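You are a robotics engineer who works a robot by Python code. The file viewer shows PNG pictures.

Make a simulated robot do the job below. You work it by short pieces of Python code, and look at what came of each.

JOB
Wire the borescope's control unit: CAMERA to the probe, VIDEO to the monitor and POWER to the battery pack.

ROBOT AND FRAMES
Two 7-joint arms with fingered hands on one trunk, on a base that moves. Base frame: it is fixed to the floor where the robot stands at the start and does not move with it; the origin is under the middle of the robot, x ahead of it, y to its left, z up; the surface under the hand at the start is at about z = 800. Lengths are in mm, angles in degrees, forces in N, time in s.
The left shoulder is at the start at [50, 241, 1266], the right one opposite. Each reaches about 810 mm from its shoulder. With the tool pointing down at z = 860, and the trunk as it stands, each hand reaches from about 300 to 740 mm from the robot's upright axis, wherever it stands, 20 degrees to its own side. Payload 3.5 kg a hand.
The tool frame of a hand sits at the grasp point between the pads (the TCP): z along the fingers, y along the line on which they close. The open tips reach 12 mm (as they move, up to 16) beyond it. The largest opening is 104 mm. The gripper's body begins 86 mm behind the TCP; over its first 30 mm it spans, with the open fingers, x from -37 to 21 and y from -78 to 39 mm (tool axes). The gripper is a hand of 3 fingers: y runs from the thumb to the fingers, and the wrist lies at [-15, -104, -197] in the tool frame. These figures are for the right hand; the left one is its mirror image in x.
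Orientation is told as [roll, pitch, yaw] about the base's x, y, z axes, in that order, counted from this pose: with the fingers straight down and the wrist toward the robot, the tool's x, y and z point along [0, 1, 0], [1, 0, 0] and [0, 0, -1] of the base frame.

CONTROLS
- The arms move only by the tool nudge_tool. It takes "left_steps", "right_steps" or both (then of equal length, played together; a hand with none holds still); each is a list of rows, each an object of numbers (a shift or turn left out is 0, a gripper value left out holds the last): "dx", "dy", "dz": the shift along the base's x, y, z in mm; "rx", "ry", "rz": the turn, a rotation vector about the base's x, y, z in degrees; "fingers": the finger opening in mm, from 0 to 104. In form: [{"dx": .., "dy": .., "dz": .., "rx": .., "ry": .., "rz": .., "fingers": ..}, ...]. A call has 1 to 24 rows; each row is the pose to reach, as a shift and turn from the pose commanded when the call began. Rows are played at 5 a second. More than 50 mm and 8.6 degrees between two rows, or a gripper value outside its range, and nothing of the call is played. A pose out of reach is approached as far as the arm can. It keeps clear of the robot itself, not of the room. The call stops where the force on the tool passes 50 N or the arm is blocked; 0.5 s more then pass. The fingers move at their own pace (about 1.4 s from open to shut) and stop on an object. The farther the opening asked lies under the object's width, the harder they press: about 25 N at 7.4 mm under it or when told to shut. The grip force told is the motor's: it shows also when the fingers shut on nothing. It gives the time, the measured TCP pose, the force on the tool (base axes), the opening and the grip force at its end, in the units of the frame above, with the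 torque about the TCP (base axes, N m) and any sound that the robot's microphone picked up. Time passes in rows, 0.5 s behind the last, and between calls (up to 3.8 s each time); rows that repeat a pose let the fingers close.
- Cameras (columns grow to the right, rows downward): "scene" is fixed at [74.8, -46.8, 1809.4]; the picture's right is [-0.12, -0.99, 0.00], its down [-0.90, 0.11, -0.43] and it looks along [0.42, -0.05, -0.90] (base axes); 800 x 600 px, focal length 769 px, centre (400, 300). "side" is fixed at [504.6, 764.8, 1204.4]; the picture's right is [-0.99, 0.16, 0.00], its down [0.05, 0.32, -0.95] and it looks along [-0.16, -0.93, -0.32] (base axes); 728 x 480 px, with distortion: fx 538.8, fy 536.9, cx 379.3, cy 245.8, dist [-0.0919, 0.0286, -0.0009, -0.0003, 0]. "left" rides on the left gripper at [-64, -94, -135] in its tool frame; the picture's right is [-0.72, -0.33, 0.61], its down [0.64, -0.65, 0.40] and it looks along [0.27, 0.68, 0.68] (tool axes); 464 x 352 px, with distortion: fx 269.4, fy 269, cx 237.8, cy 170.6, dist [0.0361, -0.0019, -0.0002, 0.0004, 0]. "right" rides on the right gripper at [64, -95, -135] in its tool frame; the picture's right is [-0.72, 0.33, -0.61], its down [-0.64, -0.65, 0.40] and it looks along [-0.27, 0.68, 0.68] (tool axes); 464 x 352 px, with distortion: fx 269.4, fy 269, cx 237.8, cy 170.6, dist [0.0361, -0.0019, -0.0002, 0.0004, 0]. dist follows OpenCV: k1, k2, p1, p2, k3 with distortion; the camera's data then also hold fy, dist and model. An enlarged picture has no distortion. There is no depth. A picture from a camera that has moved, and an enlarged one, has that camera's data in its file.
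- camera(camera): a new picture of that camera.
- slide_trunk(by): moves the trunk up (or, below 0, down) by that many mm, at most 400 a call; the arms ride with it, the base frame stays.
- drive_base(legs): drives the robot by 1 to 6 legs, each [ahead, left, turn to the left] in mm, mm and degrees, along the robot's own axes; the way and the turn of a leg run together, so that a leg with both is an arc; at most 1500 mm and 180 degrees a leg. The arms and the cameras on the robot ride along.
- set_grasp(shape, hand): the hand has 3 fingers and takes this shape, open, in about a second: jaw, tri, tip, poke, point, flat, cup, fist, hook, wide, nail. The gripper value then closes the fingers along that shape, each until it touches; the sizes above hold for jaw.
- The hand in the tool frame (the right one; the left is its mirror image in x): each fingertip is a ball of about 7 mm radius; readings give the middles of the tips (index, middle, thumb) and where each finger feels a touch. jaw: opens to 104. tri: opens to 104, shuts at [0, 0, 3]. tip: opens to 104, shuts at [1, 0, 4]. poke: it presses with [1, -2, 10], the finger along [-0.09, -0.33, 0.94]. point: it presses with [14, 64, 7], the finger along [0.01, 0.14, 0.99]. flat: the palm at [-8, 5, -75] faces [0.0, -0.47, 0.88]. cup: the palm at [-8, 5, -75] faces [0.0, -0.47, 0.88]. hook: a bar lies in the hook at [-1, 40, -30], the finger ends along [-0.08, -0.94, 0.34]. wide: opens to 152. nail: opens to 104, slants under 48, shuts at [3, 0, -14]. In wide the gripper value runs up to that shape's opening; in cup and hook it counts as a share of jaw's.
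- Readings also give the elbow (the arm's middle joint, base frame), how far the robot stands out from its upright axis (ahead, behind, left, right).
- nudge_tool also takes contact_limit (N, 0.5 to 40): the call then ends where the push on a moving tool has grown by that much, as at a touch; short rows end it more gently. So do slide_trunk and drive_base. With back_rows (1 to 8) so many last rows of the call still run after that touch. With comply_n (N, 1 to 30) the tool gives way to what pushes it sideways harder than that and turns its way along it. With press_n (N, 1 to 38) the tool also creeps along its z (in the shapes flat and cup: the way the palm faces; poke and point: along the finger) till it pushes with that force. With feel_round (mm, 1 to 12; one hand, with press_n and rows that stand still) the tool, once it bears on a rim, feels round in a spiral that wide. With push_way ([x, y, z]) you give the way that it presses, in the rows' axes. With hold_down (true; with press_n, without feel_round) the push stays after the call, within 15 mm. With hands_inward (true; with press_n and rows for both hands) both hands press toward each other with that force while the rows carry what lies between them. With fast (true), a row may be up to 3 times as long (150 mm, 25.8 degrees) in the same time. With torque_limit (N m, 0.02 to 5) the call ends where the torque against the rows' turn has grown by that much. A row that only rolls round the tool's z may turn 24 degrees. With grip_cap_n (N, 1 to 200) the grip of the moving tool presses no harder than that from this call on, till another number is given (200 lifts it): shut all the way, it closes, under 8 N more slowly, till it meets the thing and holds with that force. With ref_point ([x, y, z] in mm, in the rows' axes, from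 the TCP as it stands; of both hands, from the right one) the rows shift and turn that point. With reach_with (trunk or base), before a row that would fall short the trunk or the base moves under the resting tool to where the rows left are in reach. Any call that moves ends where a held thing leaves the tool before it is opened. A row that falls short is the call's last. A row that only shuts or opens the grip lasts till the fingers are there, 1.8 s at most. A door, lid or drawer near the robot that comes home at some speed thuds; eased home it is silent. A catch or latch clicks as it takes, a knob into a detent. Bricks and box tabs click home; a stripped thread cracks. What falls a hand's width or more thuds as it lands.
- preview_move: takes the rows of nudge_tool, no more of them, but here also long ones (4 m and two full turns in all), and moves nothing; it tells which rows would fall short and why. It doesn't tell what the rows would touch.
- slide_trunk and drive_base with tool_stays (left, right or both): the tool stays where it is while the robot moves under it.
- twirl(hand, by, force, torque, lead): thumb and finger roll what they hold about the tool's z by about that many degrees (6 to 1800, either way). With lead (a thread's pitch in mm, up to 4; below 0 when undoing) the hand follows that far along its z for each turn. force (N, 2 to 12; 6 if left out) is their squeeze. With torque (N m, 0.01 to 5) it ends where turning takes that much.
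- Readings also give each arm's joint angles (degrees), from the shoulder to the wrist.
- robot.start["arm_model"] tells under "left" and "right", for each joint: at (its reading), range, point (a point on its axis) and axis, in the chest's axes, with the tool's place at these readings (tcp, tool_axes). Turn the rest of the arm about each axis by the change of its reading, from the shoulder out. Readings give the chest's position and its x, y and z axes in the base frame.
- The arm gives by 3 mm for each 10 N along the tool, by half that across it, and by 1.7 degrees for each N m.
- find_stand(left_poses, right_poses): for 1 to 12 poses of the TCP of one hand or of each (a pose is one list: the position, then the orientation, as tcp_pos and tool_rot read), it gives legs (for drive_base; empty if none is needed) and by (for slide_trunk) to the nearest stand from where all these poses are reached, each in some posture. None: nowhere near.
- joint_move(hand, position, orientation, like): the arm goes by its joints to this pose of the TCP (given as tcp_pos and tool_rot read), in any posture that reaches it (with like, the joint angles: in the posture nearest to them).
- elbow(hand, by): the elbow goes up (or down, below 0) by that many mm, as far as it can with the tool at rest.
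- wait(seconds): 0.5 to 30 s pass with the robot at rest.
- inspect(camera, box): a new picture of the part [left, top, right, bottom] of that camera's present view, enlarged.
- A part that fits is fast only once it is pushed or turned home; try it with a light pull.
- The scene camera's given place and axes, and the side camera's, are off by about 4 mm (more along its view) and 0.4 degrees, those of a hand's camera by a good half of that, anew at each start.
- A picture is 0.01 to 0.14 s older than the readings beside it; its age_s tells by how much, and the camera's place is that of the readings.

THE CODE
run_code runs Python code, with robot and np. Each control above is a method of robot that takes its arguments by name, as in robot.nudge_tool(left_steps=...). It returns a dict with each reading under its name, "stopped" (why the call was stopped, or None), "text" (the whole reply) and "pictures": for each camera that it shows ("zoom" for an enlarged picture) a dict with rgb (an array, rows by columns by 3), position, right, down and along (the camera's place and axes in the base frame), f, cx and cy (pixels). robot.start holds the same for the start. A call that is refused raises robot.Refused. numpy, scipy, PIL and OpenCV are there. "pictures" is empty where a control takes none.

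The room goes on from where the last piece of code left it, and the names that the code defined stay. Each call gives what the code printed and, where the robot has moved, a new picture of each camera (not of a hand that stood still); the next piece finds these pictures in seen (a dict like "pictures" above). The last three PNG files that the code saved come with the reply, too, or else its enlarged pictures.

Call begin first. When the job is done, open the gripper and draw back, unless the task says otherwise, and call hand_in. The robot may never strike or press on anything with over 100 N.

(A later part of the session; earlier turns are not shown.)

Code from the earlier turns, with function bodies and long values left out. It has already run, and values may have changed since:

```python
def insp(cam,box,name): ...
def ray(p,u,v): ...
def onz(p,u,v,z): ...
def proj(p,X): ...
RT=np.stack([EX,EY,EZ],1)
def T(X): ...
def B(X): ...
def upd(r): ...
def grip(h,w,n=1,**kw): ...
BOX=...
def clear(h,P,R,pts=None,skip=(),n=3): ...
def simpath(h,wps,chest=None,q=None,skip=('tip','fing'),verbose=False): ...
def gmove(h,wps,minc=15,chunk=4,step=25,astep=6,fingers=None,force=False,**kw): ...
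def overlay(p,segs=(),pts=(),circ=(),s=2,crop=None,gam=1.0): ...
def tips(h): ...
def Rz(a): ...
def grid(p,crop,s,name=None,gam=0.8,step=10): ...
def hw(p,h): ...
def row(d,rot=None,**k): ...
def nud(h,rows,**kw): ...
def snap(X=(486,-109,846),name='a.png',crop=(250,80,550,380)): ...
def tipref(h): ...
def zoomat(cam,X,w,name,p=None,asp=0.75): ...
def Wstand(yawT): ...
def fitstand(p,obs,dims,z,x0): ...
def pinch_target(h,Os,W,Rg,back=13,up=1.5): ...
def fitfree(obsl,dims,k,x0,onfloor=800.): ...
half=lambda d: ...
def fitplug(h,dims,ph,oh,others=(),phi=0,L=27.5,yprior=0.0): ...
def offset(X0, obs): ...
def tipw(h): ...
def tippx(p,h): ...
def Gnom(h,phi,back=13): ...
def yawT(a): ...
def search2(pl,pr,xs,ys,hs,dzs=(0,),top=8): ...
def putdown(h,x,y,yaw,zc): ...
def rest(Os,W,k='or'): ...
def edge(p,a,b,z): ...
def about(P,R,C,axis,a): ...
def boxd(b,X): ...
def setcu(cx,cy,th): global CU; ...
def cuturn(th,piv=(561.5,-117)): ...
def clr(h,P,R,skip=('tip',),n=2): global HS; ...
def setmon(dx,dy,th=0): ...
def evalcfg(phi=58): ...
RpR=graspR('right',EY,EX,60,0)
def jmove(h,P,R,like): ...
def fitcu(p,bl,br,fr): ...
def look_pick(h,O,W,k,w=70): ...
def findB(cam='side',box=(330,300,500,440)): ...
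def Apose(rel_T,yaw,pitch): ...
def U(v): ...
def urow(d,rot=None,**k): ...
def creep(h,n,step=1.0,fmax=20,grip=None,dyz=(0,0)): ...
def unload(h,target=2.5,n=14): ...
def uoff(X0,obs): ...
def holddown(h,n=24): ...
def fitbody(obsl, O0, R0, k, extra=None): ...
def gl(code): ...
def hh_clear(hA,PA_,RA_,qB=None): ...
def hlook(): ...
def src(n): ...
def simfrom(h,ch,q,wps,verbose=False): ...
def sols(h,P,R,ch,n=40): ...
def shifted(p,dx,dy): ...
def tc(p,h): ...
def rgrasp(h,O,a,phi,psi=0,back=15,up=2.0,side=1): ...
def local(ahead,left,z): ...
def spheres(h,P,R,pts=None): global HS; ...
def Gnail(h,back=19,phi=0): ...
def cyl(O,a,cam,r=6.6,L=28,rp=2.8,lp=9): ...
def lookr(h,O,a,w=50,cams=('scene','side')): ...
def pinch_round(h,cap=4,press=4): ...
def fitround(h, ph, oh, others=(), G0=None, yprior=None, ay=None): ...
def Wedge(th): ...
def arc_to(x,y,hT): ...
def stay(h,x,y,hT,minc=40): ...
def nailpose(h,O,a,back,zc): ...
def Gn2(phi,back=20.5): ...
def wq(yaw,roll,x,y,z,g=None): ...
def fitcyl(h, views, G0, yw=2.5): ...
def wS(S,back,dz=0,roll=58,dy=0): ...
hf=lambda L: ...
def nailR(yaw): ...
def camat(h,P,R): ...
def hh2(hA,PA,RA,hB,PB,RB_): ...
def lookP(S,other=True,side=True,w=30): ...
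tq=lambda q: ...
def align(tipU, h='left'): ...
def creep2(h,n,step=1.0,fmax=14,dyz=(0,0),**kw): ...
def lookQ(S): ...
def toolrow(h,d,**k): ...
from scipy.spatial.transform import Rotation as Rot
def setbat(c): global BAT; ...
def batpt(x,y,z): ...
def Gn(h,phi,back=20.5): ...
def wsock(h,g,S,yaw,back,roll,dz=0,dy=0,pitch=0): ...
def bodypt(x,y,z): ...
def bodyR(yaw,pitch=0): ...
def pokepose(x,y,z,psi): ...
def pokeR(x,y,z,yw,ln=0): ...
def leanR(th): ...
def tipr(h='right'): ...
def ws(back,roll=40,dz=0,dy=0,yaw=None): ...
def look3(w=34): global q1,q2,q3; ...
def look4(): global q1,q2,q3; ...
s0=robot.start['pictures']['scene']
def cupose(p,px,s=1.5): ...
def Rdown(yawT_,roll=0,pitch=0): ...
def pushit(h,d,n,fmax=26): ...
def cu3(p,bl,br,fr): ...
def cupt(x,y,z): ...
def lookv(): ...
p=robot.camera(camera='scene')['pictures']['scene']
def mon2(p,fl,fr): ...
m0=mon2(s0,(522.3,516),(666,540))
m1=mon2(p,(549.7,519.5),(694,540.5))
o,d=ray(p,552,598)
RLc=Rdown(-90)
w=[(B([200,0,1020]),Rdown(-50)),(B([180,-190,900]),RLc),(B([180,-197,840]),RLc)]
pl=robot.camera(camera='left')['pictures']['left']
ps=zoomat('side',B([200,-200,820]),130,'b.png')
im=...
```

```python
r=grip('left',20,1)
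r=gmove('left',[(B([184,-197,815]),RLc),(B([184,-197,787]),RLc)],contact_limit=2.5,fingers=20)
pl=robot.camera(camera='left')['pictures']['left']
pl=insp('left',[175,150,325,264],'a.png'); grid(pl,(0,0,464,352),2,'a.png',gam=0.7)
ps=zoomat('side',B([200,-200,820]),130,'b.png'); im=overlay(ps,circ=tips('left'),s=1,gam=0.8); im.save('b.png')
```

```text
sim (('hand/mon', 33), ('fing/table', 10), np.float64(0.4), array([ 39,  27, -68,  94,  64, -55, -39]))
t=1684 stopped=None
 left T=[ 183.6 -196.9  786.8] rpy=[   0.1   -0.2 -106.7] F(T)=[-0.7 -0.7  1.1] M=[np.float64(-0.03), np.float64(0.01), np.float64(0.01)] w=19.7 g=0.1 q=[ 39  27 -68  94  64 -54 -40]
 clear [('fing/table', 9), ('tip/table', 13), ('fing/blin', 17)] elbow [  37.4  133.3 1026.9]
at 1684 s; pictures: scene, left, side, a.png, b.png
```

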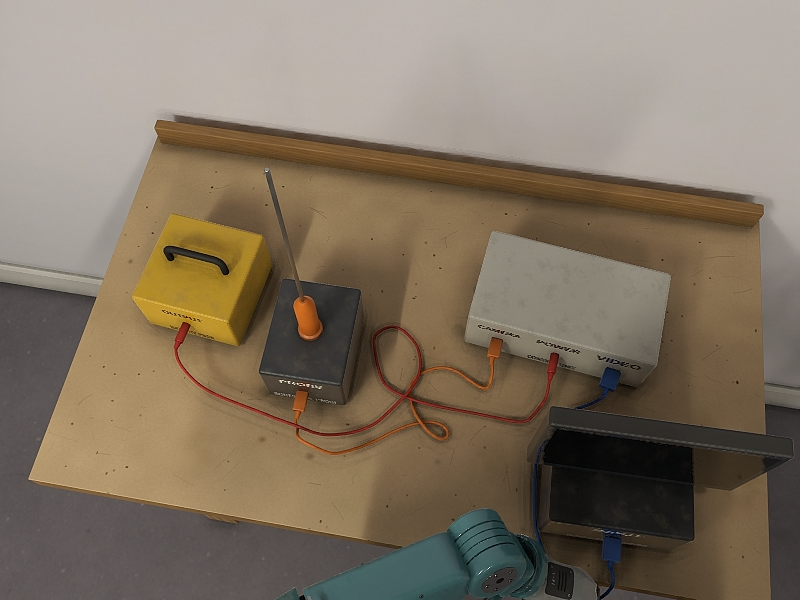

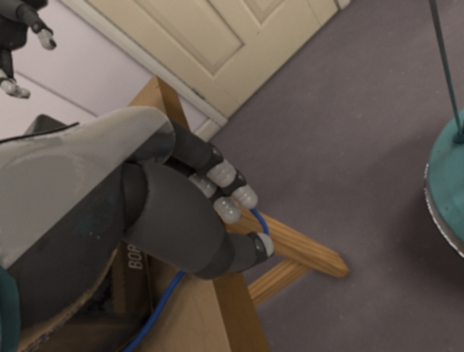

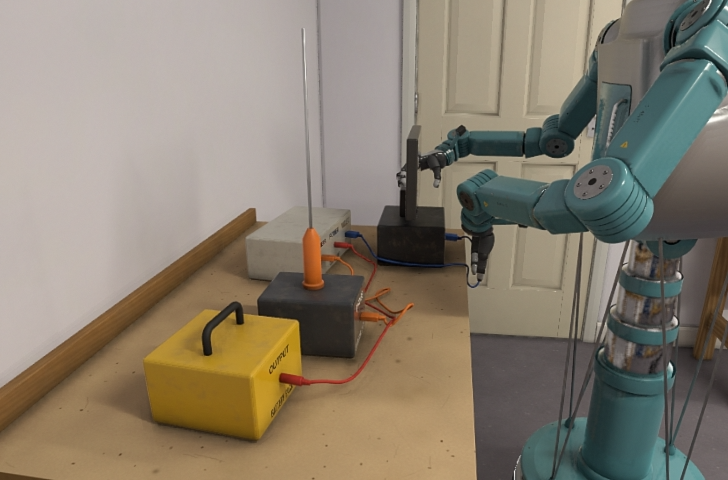

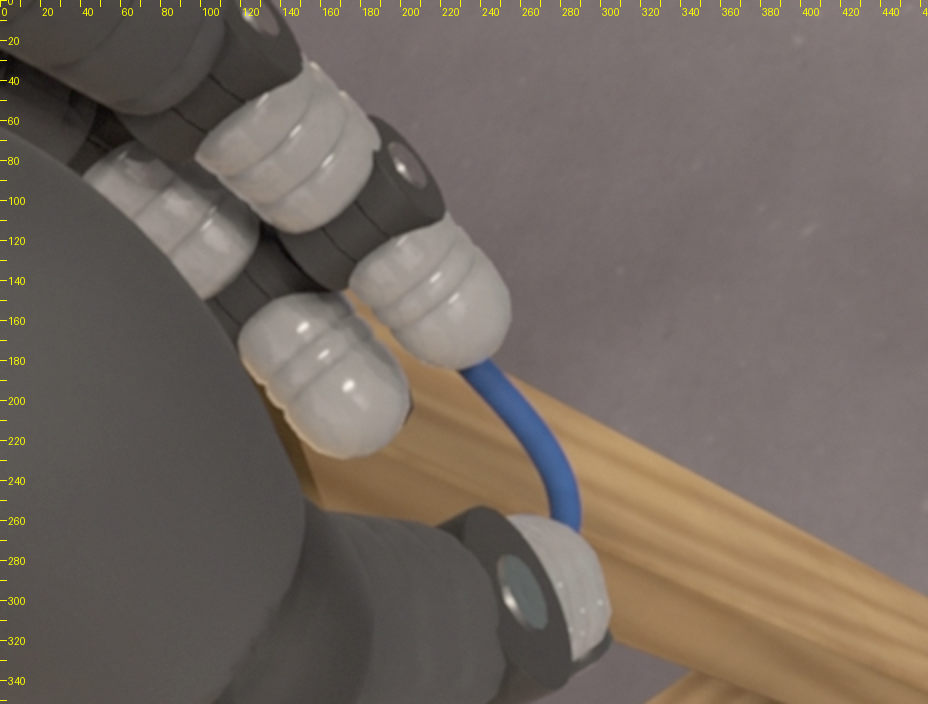

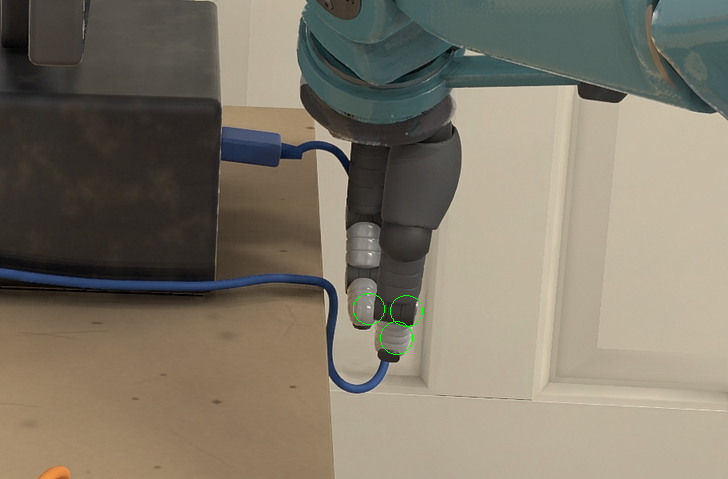

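```python
r=gmove('left',[(B([184,-197,830]),RLc),(B([184,-180,890]),RLc)],contact_limit=2.5)
ps=zoomat('side',B([200,-200,820]),130,'b.png'); grid(ps,(0,0,728,480),1,'b.png',gam=0.8,step=25)
ps2=zoomat('side',B([250,-253,844]),40,'c.png'); grid(ps2,(0,0,728,480),1,'c.png',gam=0.7,step=25)
p=zoomat('scene',cupt(-90,-81,844),70,'a.png'); grid(p,(0,0,800,600),1,'a.png',gam=0.8,step=25)
```

```text
sim (('hand/mon', 43), ('tip/table', 14), np.float64(0.0), array([ 46,  33, -63, 111,  68, -66, -28]))
t=1689 stopped=None
 left T=[ 184.7 -180.9  888.1] rpy=[   0.1   -0.2 -106.7] F(T)=[ 0.4  0.3 -0.4] M=[np.float64(0.01), np.float64(0.01), np.float64(0.03)] w=19.6 g=0.1 q=[ 46  33 -63 110  68 -66 -29]
 clear [('fing/blin', 55), ('fing/mon', 56), ('tip/mon', 59)] elbow [  54.8  159.9 1062.5]
at 1689 s; pictures: scene, left, side, b.png, c.png, a.png
```

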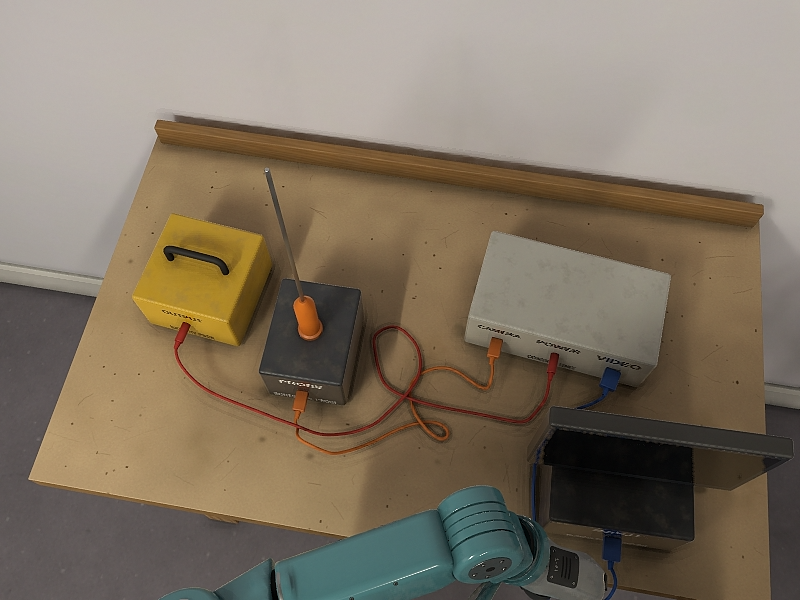

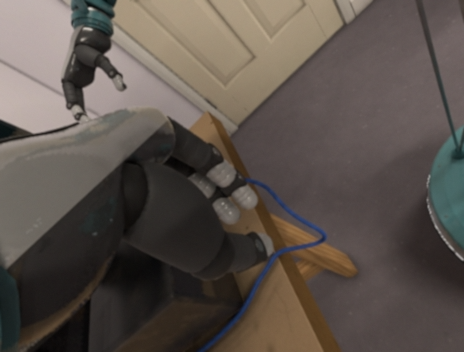

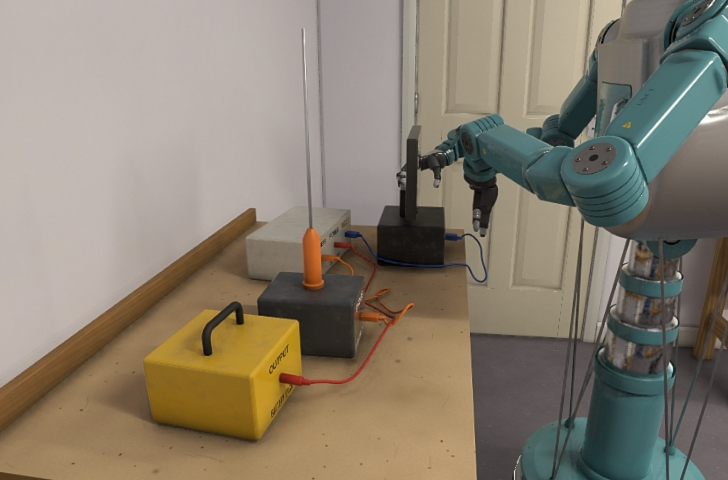

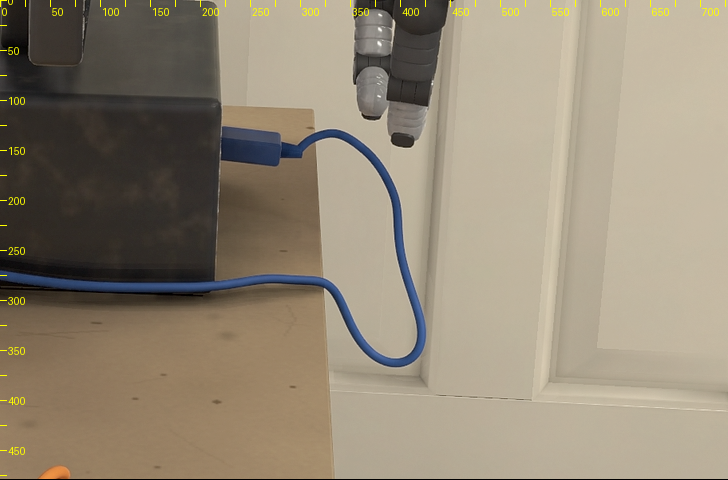

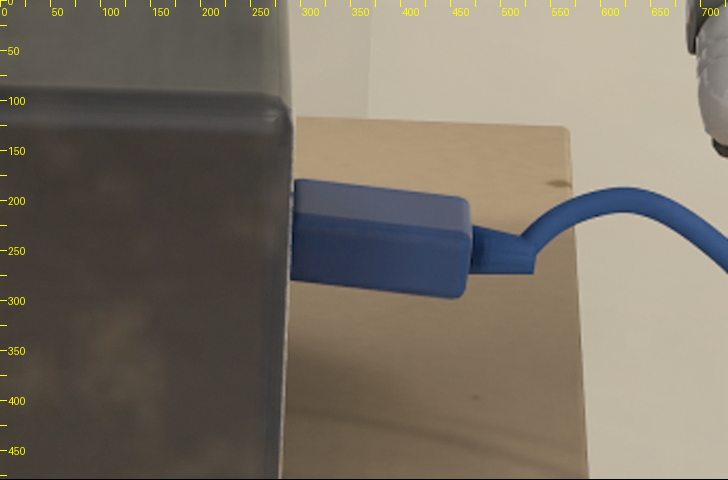

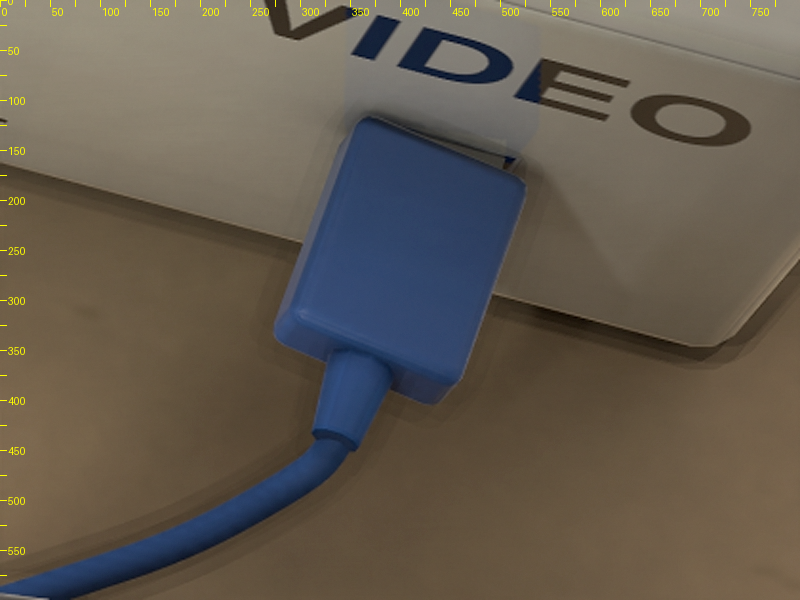

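```python
def Rlean(yaw,ax,ay): return RT@Rot.from_euler('xy',[ax,ay],degrees=True).as_matrix()@RT.T@Rdown(yaw)
RLc=Rlean(-80,-15,-25); print(np.round(RT.T@RLc,2).tolist())
Pc=np.array([230,-185,812.]); zt=T(RLc[:,2])
for yw,ax,ay in ((-80,-15,-25),(-90,-15,-25),(-80,-20,-30)):
    print(yw,ax,ay,clear('left',B(Pc),Rlean(yw,ax,ay),None,n=6))
w=[(B(Pc-70*zt),RLc),(B(Pc-35*zt),RLc)]
print(simpath('left',w+[(B(Pc),RLc),(B(Pc+[0,10,15]),RLc),(B(Pc+[35,55,15]),RLc)]))
r=gmove('left',w,contact_limit=2.5,fingers=18)
pl=insp('left',[175,150,345,279],'a.png'); pl=hw(pl,'left')
mk=[B([246,-179,808]),B([232,-186,807]),B([218,-191,803])]
overlay(pl,pts=mk,s=2,gam=0.7).save('a.png')
ps=zoomat('side',B([220,-200,820]),100,'b.png'); overlay(ps,pts=mk,circ=tips('left'),s=1,gam=0.8).save('b.png')
```

```text
[[0.91, 0.05, 0.41], [0.17, -0.95, -0.26], [0.38, 0.3, -0.88]]
-80 -15 -25 [('tip/table', 1), ('tip/mon', 14), ('fing/mon', 14), ('fing/table', 15), ('fing/blin', 22), ('tip/blin', 47)]
-90 -15 -25 [('tip/table', 2), ('fing/table', 13), ('tip/mon', 16), ('fing/mon', 18), ('fing/blin', 20), ('tip/blin', 45)]
-80 -20 -30 [('tip/table', 1), ('fing/table', 13), ('tip/mon', 15), ('fing/mon', 17), ('fing/blin', 27), ('tip/blin', 46)]
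(('hand/mon', 47), ('fing/mon', -6), np.float64(0.5), array([ 39,  45, -69,  98,  87, -20, -70]))
sim (('hand/mon', 70), ('tip/mon', 28), np.float64(0.5), array([ 28,  42, -61, 110,  55, -27, -43]))
t=1692 stopped=None
 left T=[ 216.8 -174.   842.9] rpy=[  23.1  -17.9 -103.2] F(T)=[1.2 0.2 0.4] M=[np.float64(0.0), np.float64(0.04), np.float64(0.02)] w=18.5 g=0.0 q=[ 28  42 -61 110  54 -26 -43]
 clear [('fing/mon', 27), ('tip/mon', 27), ('tip/table', 32)] elbow [ -18.3  199.5 1036.9]
at 1692 s; pictures: scene, left, side, a.png, b.png
```

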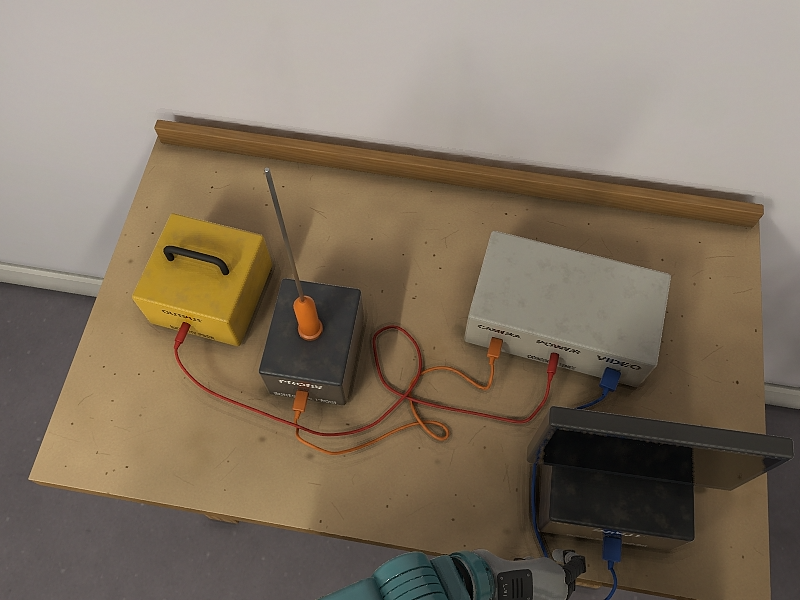

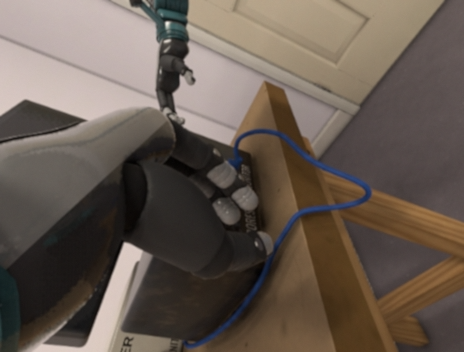

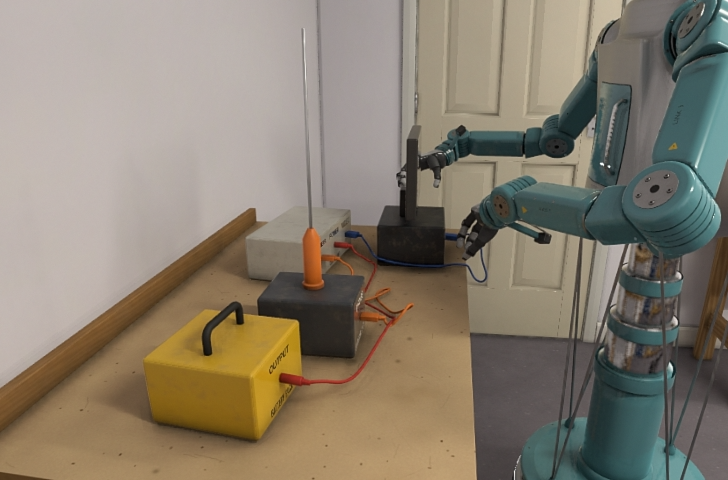

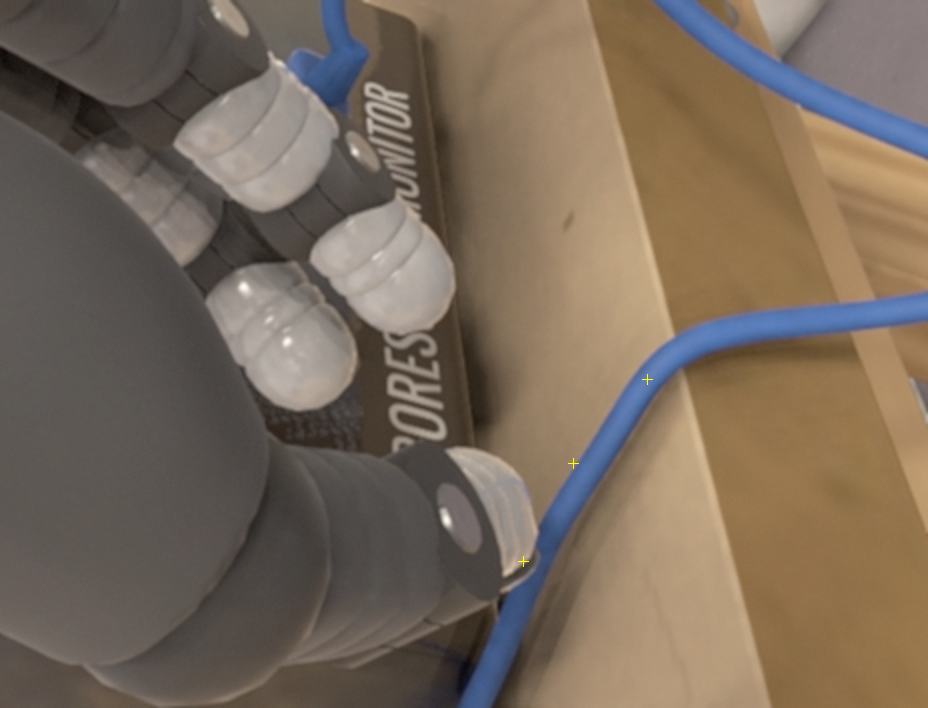

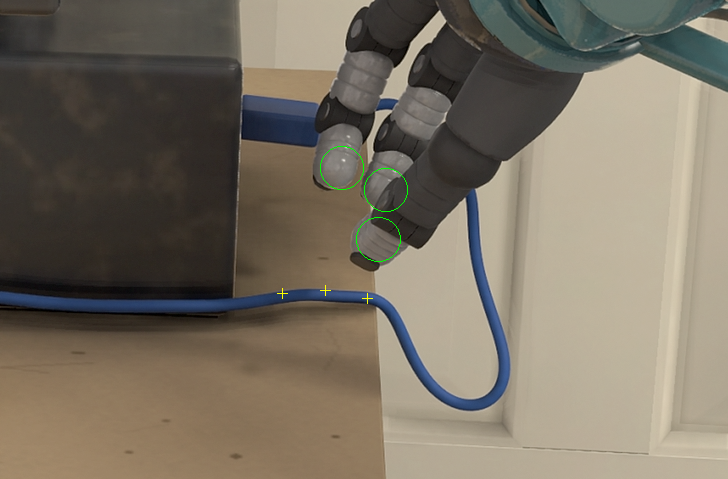

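```python
Pc=np.array([228,-186,812.])
r=gmove('left',[(B(Pc-10*zt),RLc)],contact_limit=2.0,fingers=18)
if r is not None:
    r=nud('left',[row(zt*s) for s in (2,4,6,8,10,12,14)],contact_limit=1.8)
pl=insp('left',[175,150,345,279],'a.png'); pl=hw(pl,'left'); overlay(pl,s=2,gam=0.7).save('a.png')
ps=zoomat('side',B([220,-200,820]),100,'b.png'); overlay(ps,s=1,gam=0.8).save('b.png')
```

```text
sim (('hand/mon', 55), ('tip/table', 10), np.float64(0.3), array([ 30,  39, -64, 104,  57, -24, -47]))
t=1694 stopped=None
 left T=[ 224.5 -183.7  821.4] rpy=[  23.1  -17.5 -103.7] F(T)=[0.  0.6 0.4] M=[np.float64(0.01), np.float64(-0.03), np.float64(0.0)] w=18.5 g=0.1 q=[ 30  39 -64 104  57 -24 -47]
 clear [('tip/table', 10), ('tip/mon', 19), ('fing/mon', 19)] elbow [  -8.8  186.6 1030.4]
t=1695 stopped=stopped in row 4 (left hand): the force on the tool changed by as much as was asked; the commanded pose now lies on the row's line, as far along as the tool got
 left T=[ 226.  -186.7  818.4] rpy=[  23.2  -17.4 -103.7] F(T)=[ 0.5  1.2 -0.5] M=[np.float64(0.01), np.float64(-0.02), np.float64(0.02)] w=17.9 g=0.1 q=[ 30  38 -65 103  57 -24 -47]
   left_touch [None, None, [-4.2, -20.7, 12.0]]
at 1695 s; pictures: scene, left, side, a.png, b.png
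```

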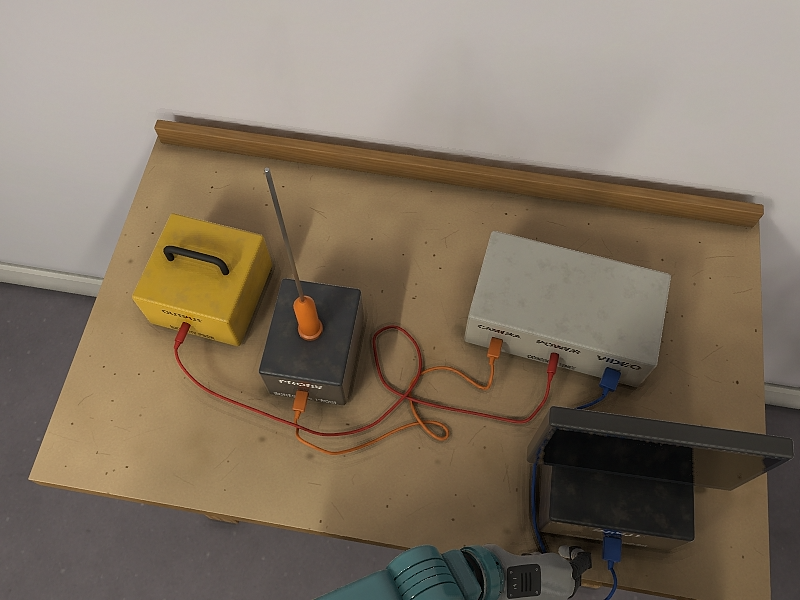

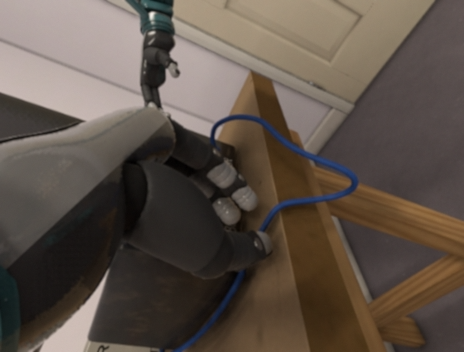

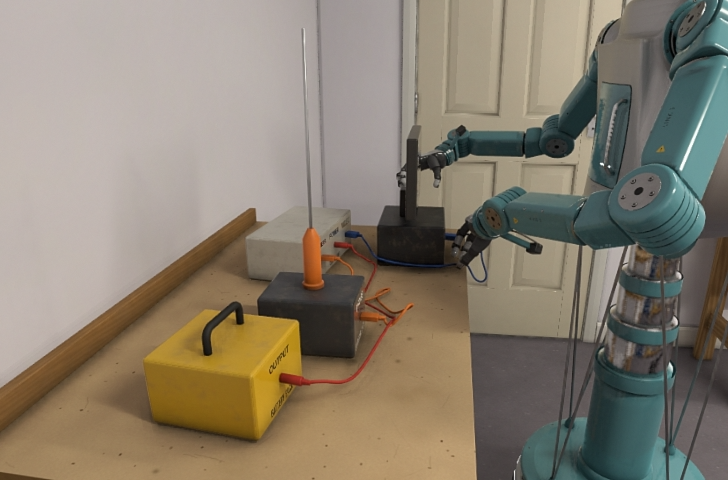

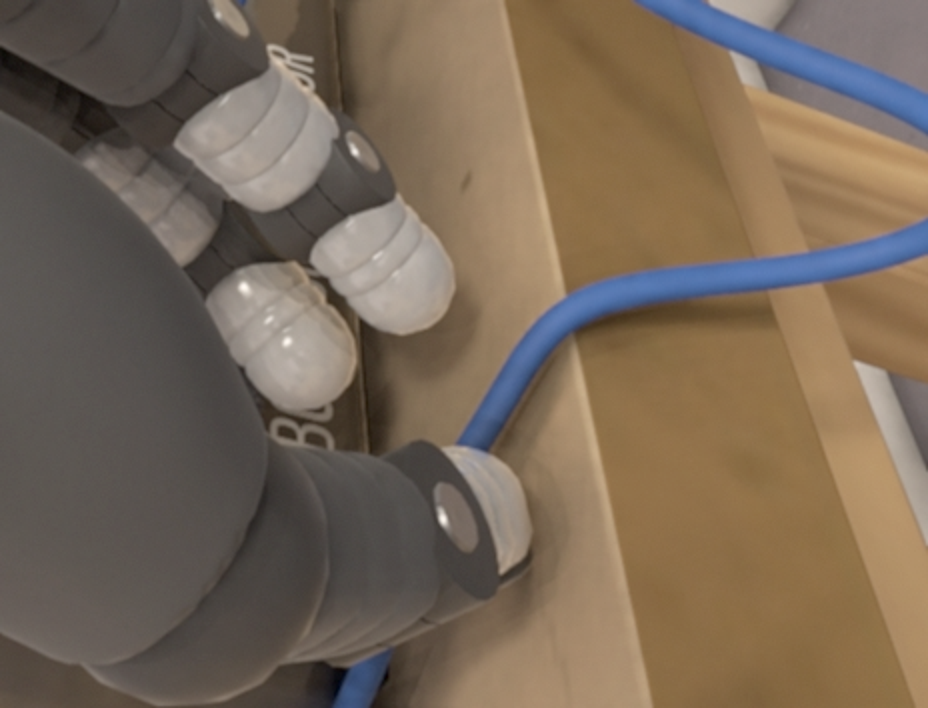

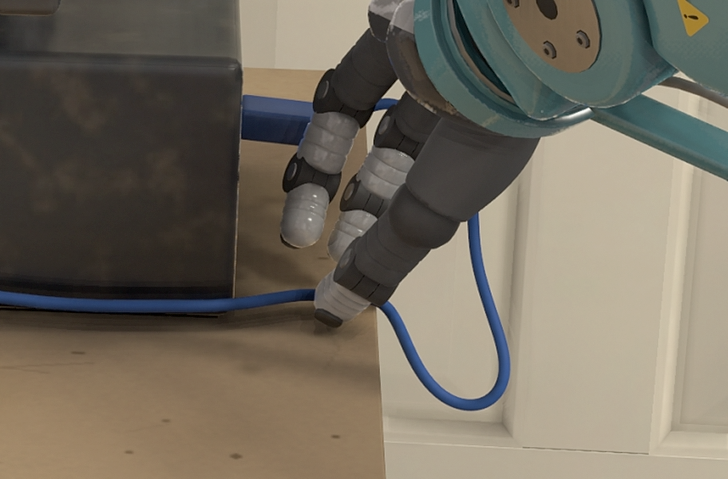

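```python
r=gmove('left',[(B(np.array([226,-186.7,818.4])-45*zt),RLc)])
r=upd(robot.set_grasp(shape='tip',hand='left')) if False else None
r=gmove('left',[(B([195,-130,885]),RLc)])
r=upd(robot.set_grasp(shape='tip',hand='left')); r=grip('left',14,1,grip_cap_n=6); print(r['left_fingertips'])
RLc=Rlean(-90,-28,-12); zt=T(RLc[:,2]); print(np.round(RT.T@RLc,2).tolist())
# triangulate the hanging strand from the last two close pictures
def tri(pa,ua,pb,ub):
    o1,d1=ray(pa,*ua); o2,d2=ray(pb,*ub); s=np.linalg.lstsq(np.c_[d1,-d2],o2-o1,rcond=None)[0]; A=o1+s[0]*d1; Bq=o2+s[1]*d2; return T((A+Bq)/2),round(float(np.linalg.norm(A-Bq)),1)
lc=np.array([(470,440),(520,360),(570,312),(620,292),(700,278),(800,268),(880,252),(925,236)])/2
from scipy.interpolate import interp1d
lcd=interp1d(np.arange(len(lc)),lc,axis=0)(np.linspace(0,len(lc)-1,140))
for sp in ((372,298),(392,315),(404,340),(416,368),(432,390),(460,404)):
    print(sp,min((tri(pl,u,ps,sp) for u in lcd),key=lambda t:t[1]))
```

```text
sim (('hand/mon', 67), ('tip/mon', 27), np.float64(0.5), array([ 27,  43, -60, 114,  52, -29, -40]))
t=1696 stopped=None
 left T=[ 207.4 -175.3  856.7] rpy=[  23.1  -17.8 -103.8] F(T)=[ 0.7  0.  -0.7] M=[np.float64(0.0), np.float64(-0.01), np.float64(-0.02)] w=17.9 g=0.1 q=[ 28  43 -60 114  52 -29 -40]
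 clear [('tip/mon', 36), ('fing/mon', 36), ('fing/blin', 45)] elbow [ -23.4  206.4 1038.6]
sim (('hand/mon', 95), ('tip/mon', 40), np.float64(0.0), array([ 28,  54, -59, 122,  59, -27, -41]))
t=1697 stopped=None
 left T=[ 193.5 -128.1  886.7] rpy=[  23.2  -17.9 -103.4] F(T)=[ 0.7 -0.2  0.6] M=[np.float64(-0.06), np.float64(0.0), np.float64(0.02)] w=17.9 g=0.0 q=[ 27  54 -59 122  58 -26 -40]
 clear [('fing/mon', 55), ('tip/mon', 58), ('tip/table', 76)] elbow [ -38.9  247.2 1078.3]
[[-1.0, 14.1, 3.9], [8.7, -3.6, -47.2], [0.2, -15.1, 3.4]]
[[0.98, -0.1, 0.18], [0.0, -0.88, -0.47], [0.21, 0.46, -0.86]]
(372, 298) (array([ 216.5, -192.8,  802.7]), 0.0)
(392, 315) (array([ 209.5, -197. ,  795.5]), 0.1)
(404, 340) (array([ 205. , -199.1,  786. ]), 0.1)
(416, 368) (array([ 200.3, -200.5,  775.5]), 0.1)
(432, 390) (array([ 194.6, -200.7,  767.7]), 0.1)
(460, 404) (array([ 186.1, -196.3,  766. ]), 2.3)
at 1700 s; pictures: scene, left, side
```

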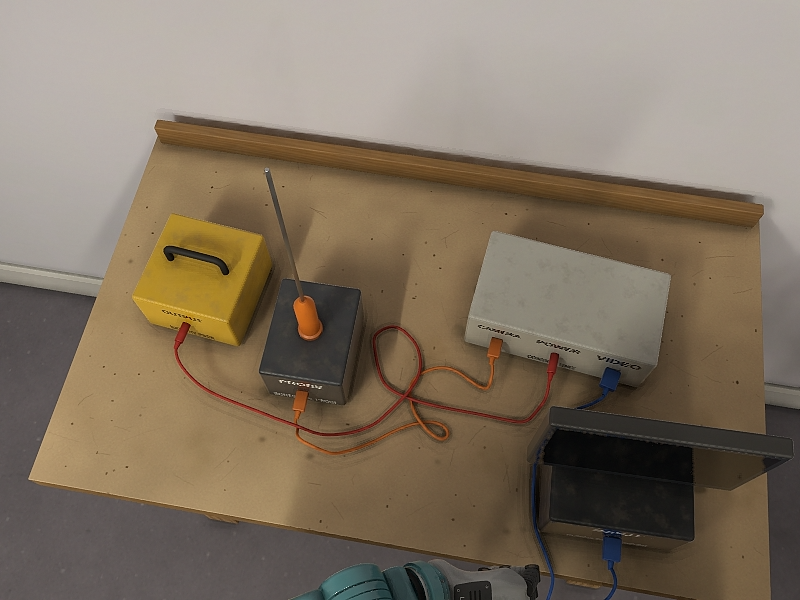

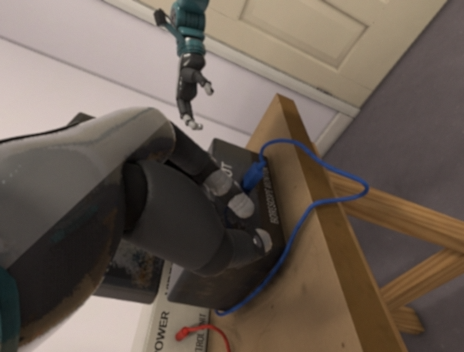

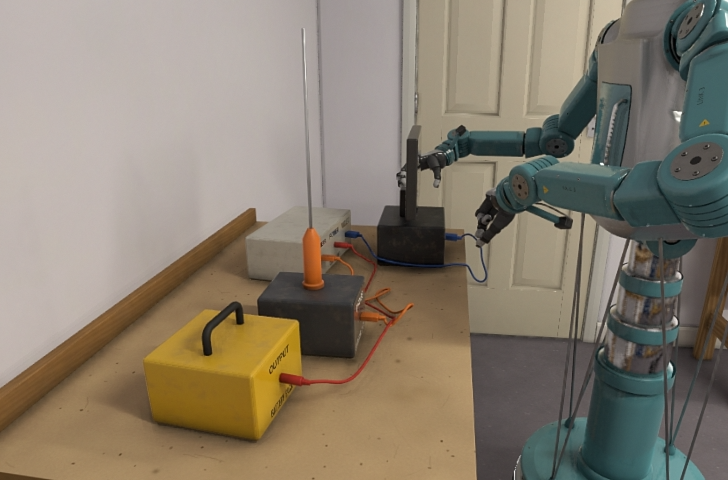

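```python
RLc=Rlean(-90,-28,-16); zt=T(RLc[:,2])
Pp=np.array([202.5,-199.5,783.]); Pc=Pp-3.7*zt
w=[(B(Pc-70*zt),RLc),(B(Pc-20*zt),RLc),(B(Pc),RLc)]
print(simpath('left',w))
r=gmove('left',w[:1],fingers=14)
if r is not None: r=gmove('left',w[1:],contact_limit=1.8,fingers=14)
def lookc():
    global pl,ps
    pl=insp('left',[175,150,345,279],'a.png'); pl=hw(pl,'left'); overlay(pl,s=2,gam=0.7).save('a.png')
    ps=zoomat('side',B([220,-200,815]),100,'b.png'); overlay(ps,s=1,gam=0.8).save('b.png')
lookc()
```

```text
(('hand/table', 39), ('tip/table', 5), np.float64(0.3), array([  31,   34,  -64,   86,  114,  -32, -105]))
sim (('hand/mon', 94), ('tip/table', 42), np.float64(0.3), array([ 33,  46, -66, 103, 111, -30, -94]))
t=1701 stopped=None
 left T=[ 184.4 -164.8  844.7] rpy=[  18.3  -26.8 -115. ] F(T)=[-0.7  0.4  0.7] M=[np.float64(-0.01), np.float64(0.01), np.float64(0.01)] w=13.9 g=0.0 q=[ 32  46 -64 103 110 -30 -93]
 clear [('tip/table', 42), ('fing/table', 54), ('fing/mon', 66)] elbow [ -11.8  219.2 1054.1]
sim (('hand/table', 39), ('tip/table', 5), np.float64(0.0), array([  30,   34,  -63,   86,  113,  -33, -104]))
t=1704 stopped=None
 left T=[ 202.8 -198.5  785.7] rpy=[  17.7  -27.  -115.2] F(T)=[ 0.6 -0.3 -0.2] M=[np.float64(0.01), np.float64(0.01), np.float64(-0.01)] w=13.9 g=0.1 q=[  29   33  -62   86  112  -34 -104]
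 clear [('tip/table', 4), ('fing/table', 6), ('hand/table', 37)] elbow [  -5.5  164.9 1016.7]
at 1705 s; pictures: scene, left, side, a.png, b.png
```

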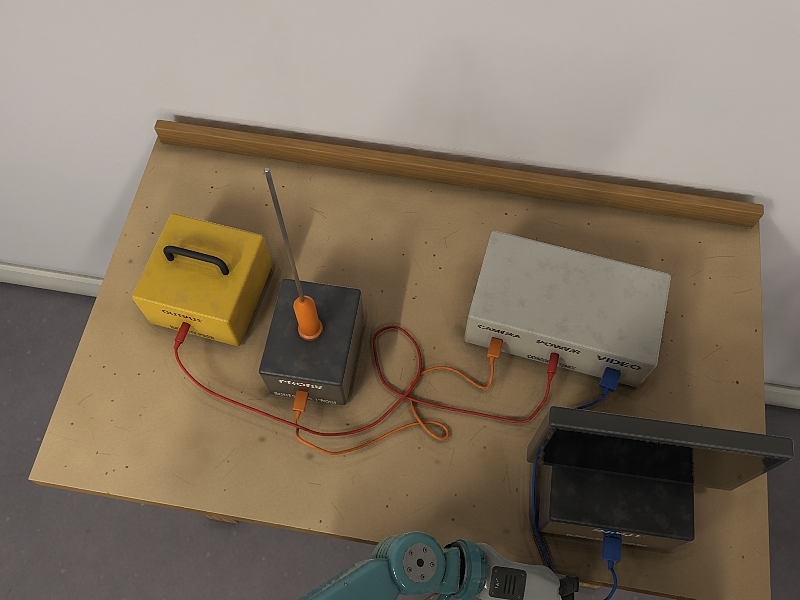

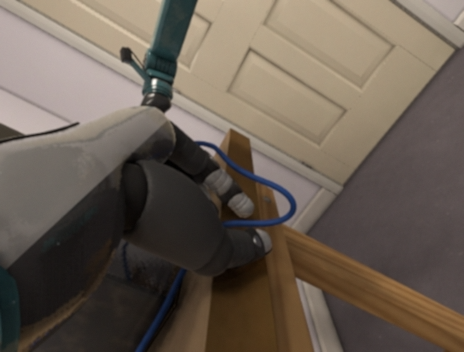

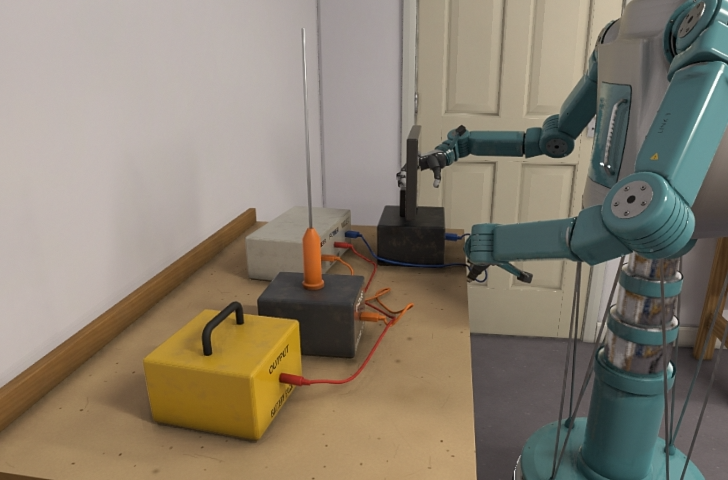

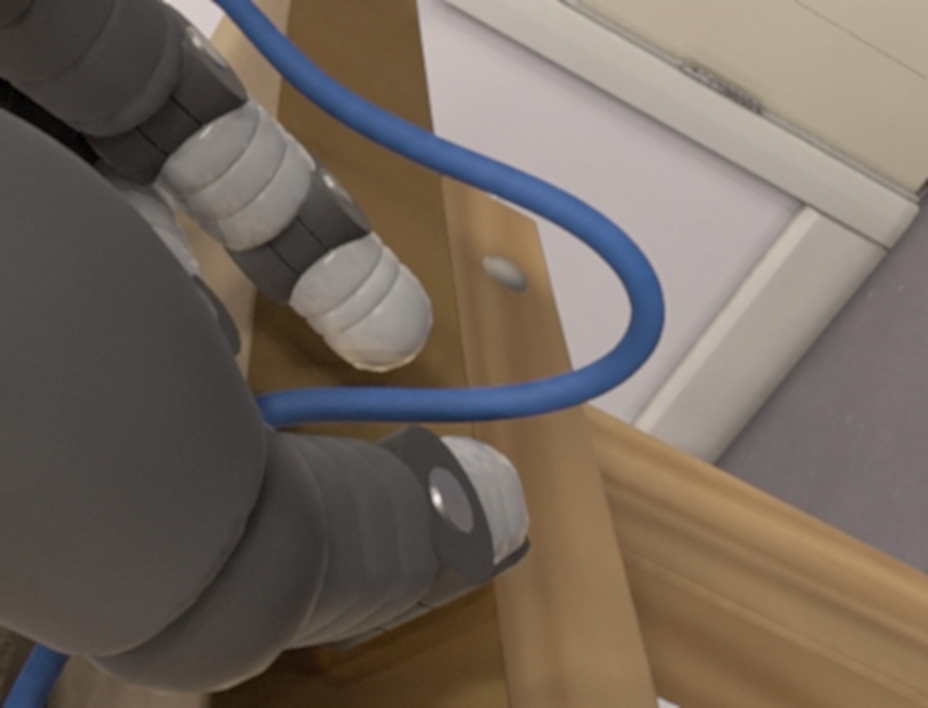

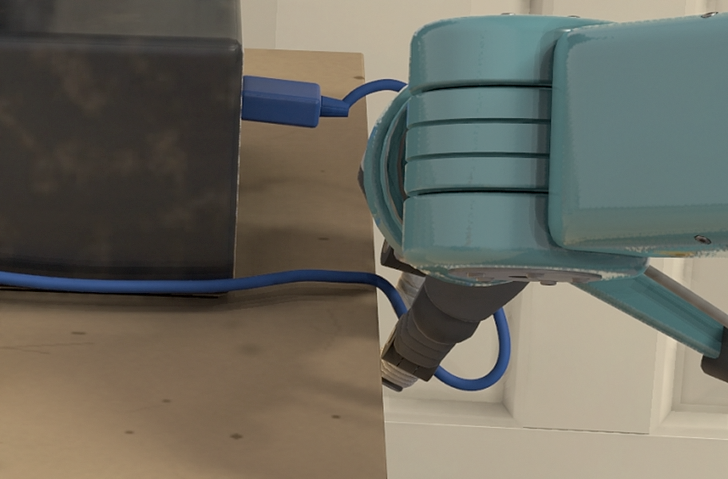

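```python
r=grip('left',0,3,grip_cap_n=5)
print(r['left_width'],r['left_gripper_force'],r['left_fingertips'],r.get('left_touch'),T(r.get('left_mean force')))
lookc()
```

```text
0.0 4.5 [[-0.6, 5.9, 5.2], [8.7, -2.5, -51.2], [-0.1, -7.3, 3.3]] None [ 0.1 -0.1  0.1]
at 1706 s; pictures: scene, left, side, a.png, b.png
```

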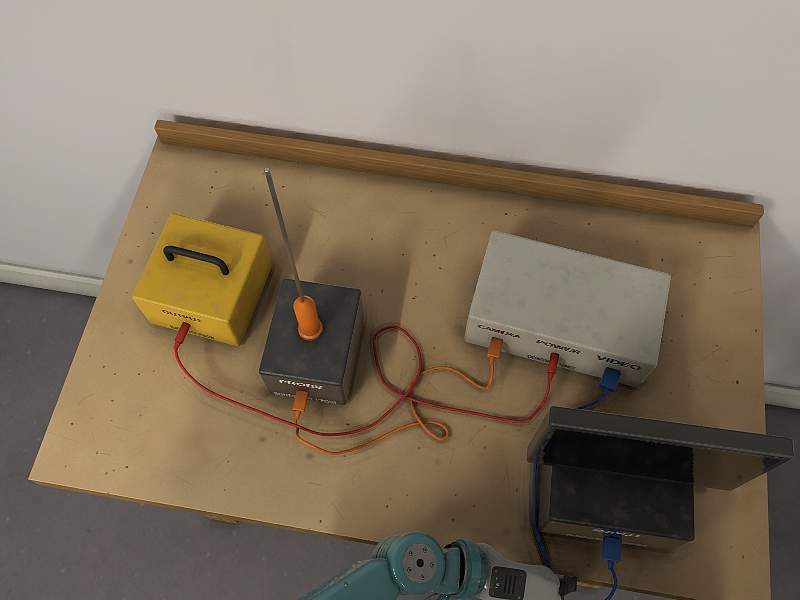

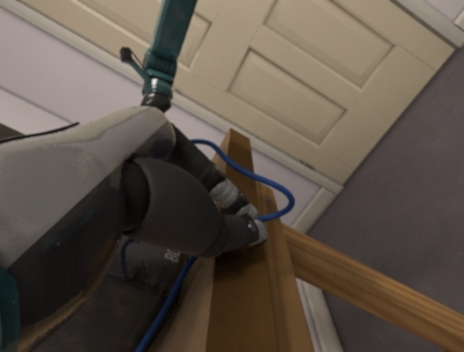

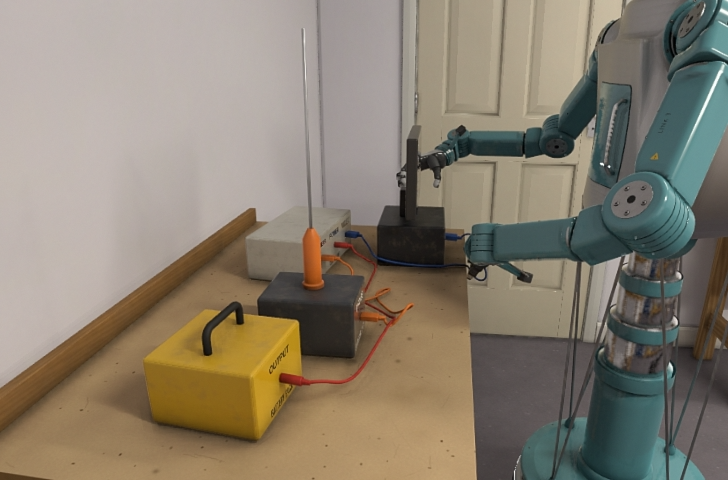

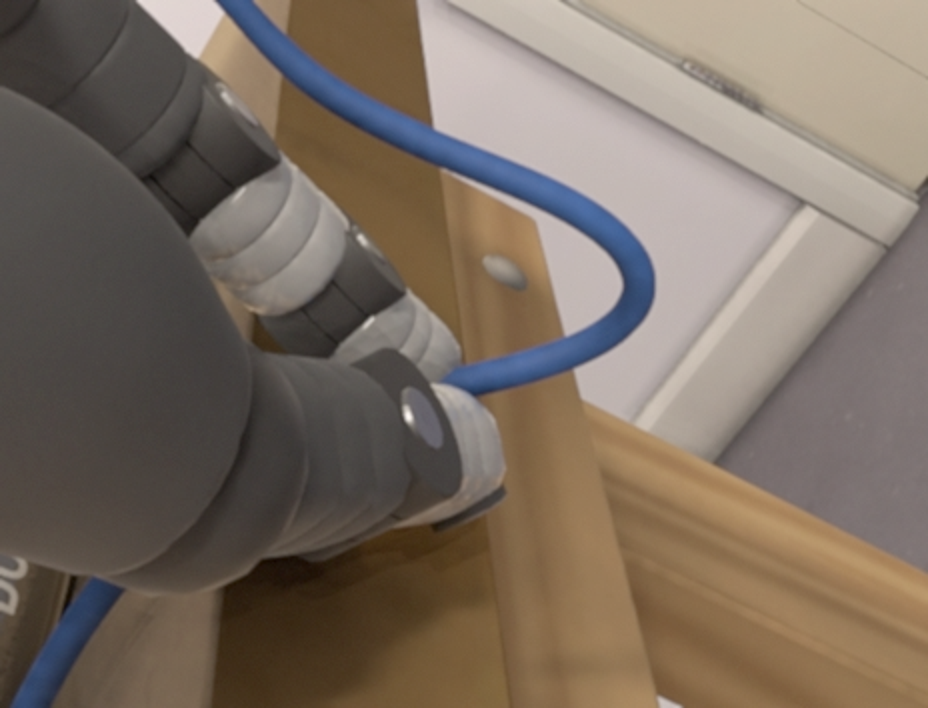

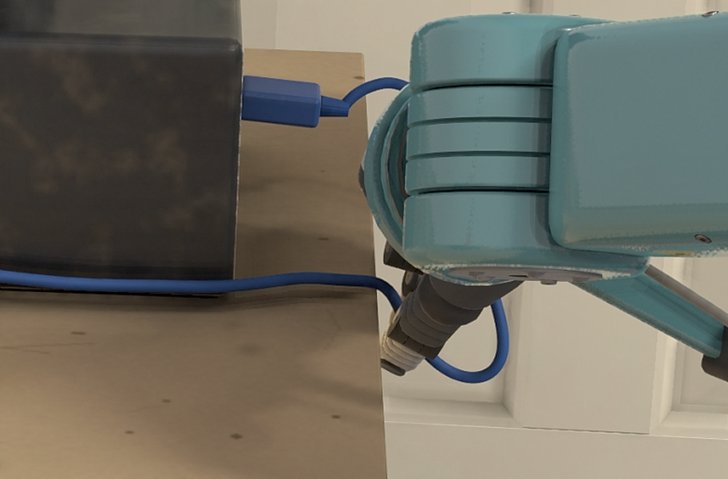

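```python
r=grip('left',14,2)
r=nud('left',[row([-3.5,0,1.5],fingers=14)]*3)
r=grip('left',0,3,grip_cap_n=4)
print(r['left_width'],r['left_gripper_force'],r['left_fingertips'],r.get('left_touch'),T(r.get('left_mean force')))
lookc()
```

```text
t=1708 stopped=None
 left T=[ 199.8 -197.   787. ] rpy=[  17.8  -26.8 -115.1] F(T)=[ 0.1 -0.7 -0.6] M=[np.float64(0.0), np.float64(0.01), np.float64(0.02)] w=14.5 g=0.3 q=[  29   34  -62   87  112  -34 -104]
   left_mean force [-0.7  0.1 -0.3]
0.0 4.6 [[-0.7, 5.4, 4.9], [8.9, -3.8, -51.0], [-1.1, -9.2, 3.6]] None [ 0.3 -0.1  0.1]
at 1709 s; pictures: scene, side, a.png, b.png
```

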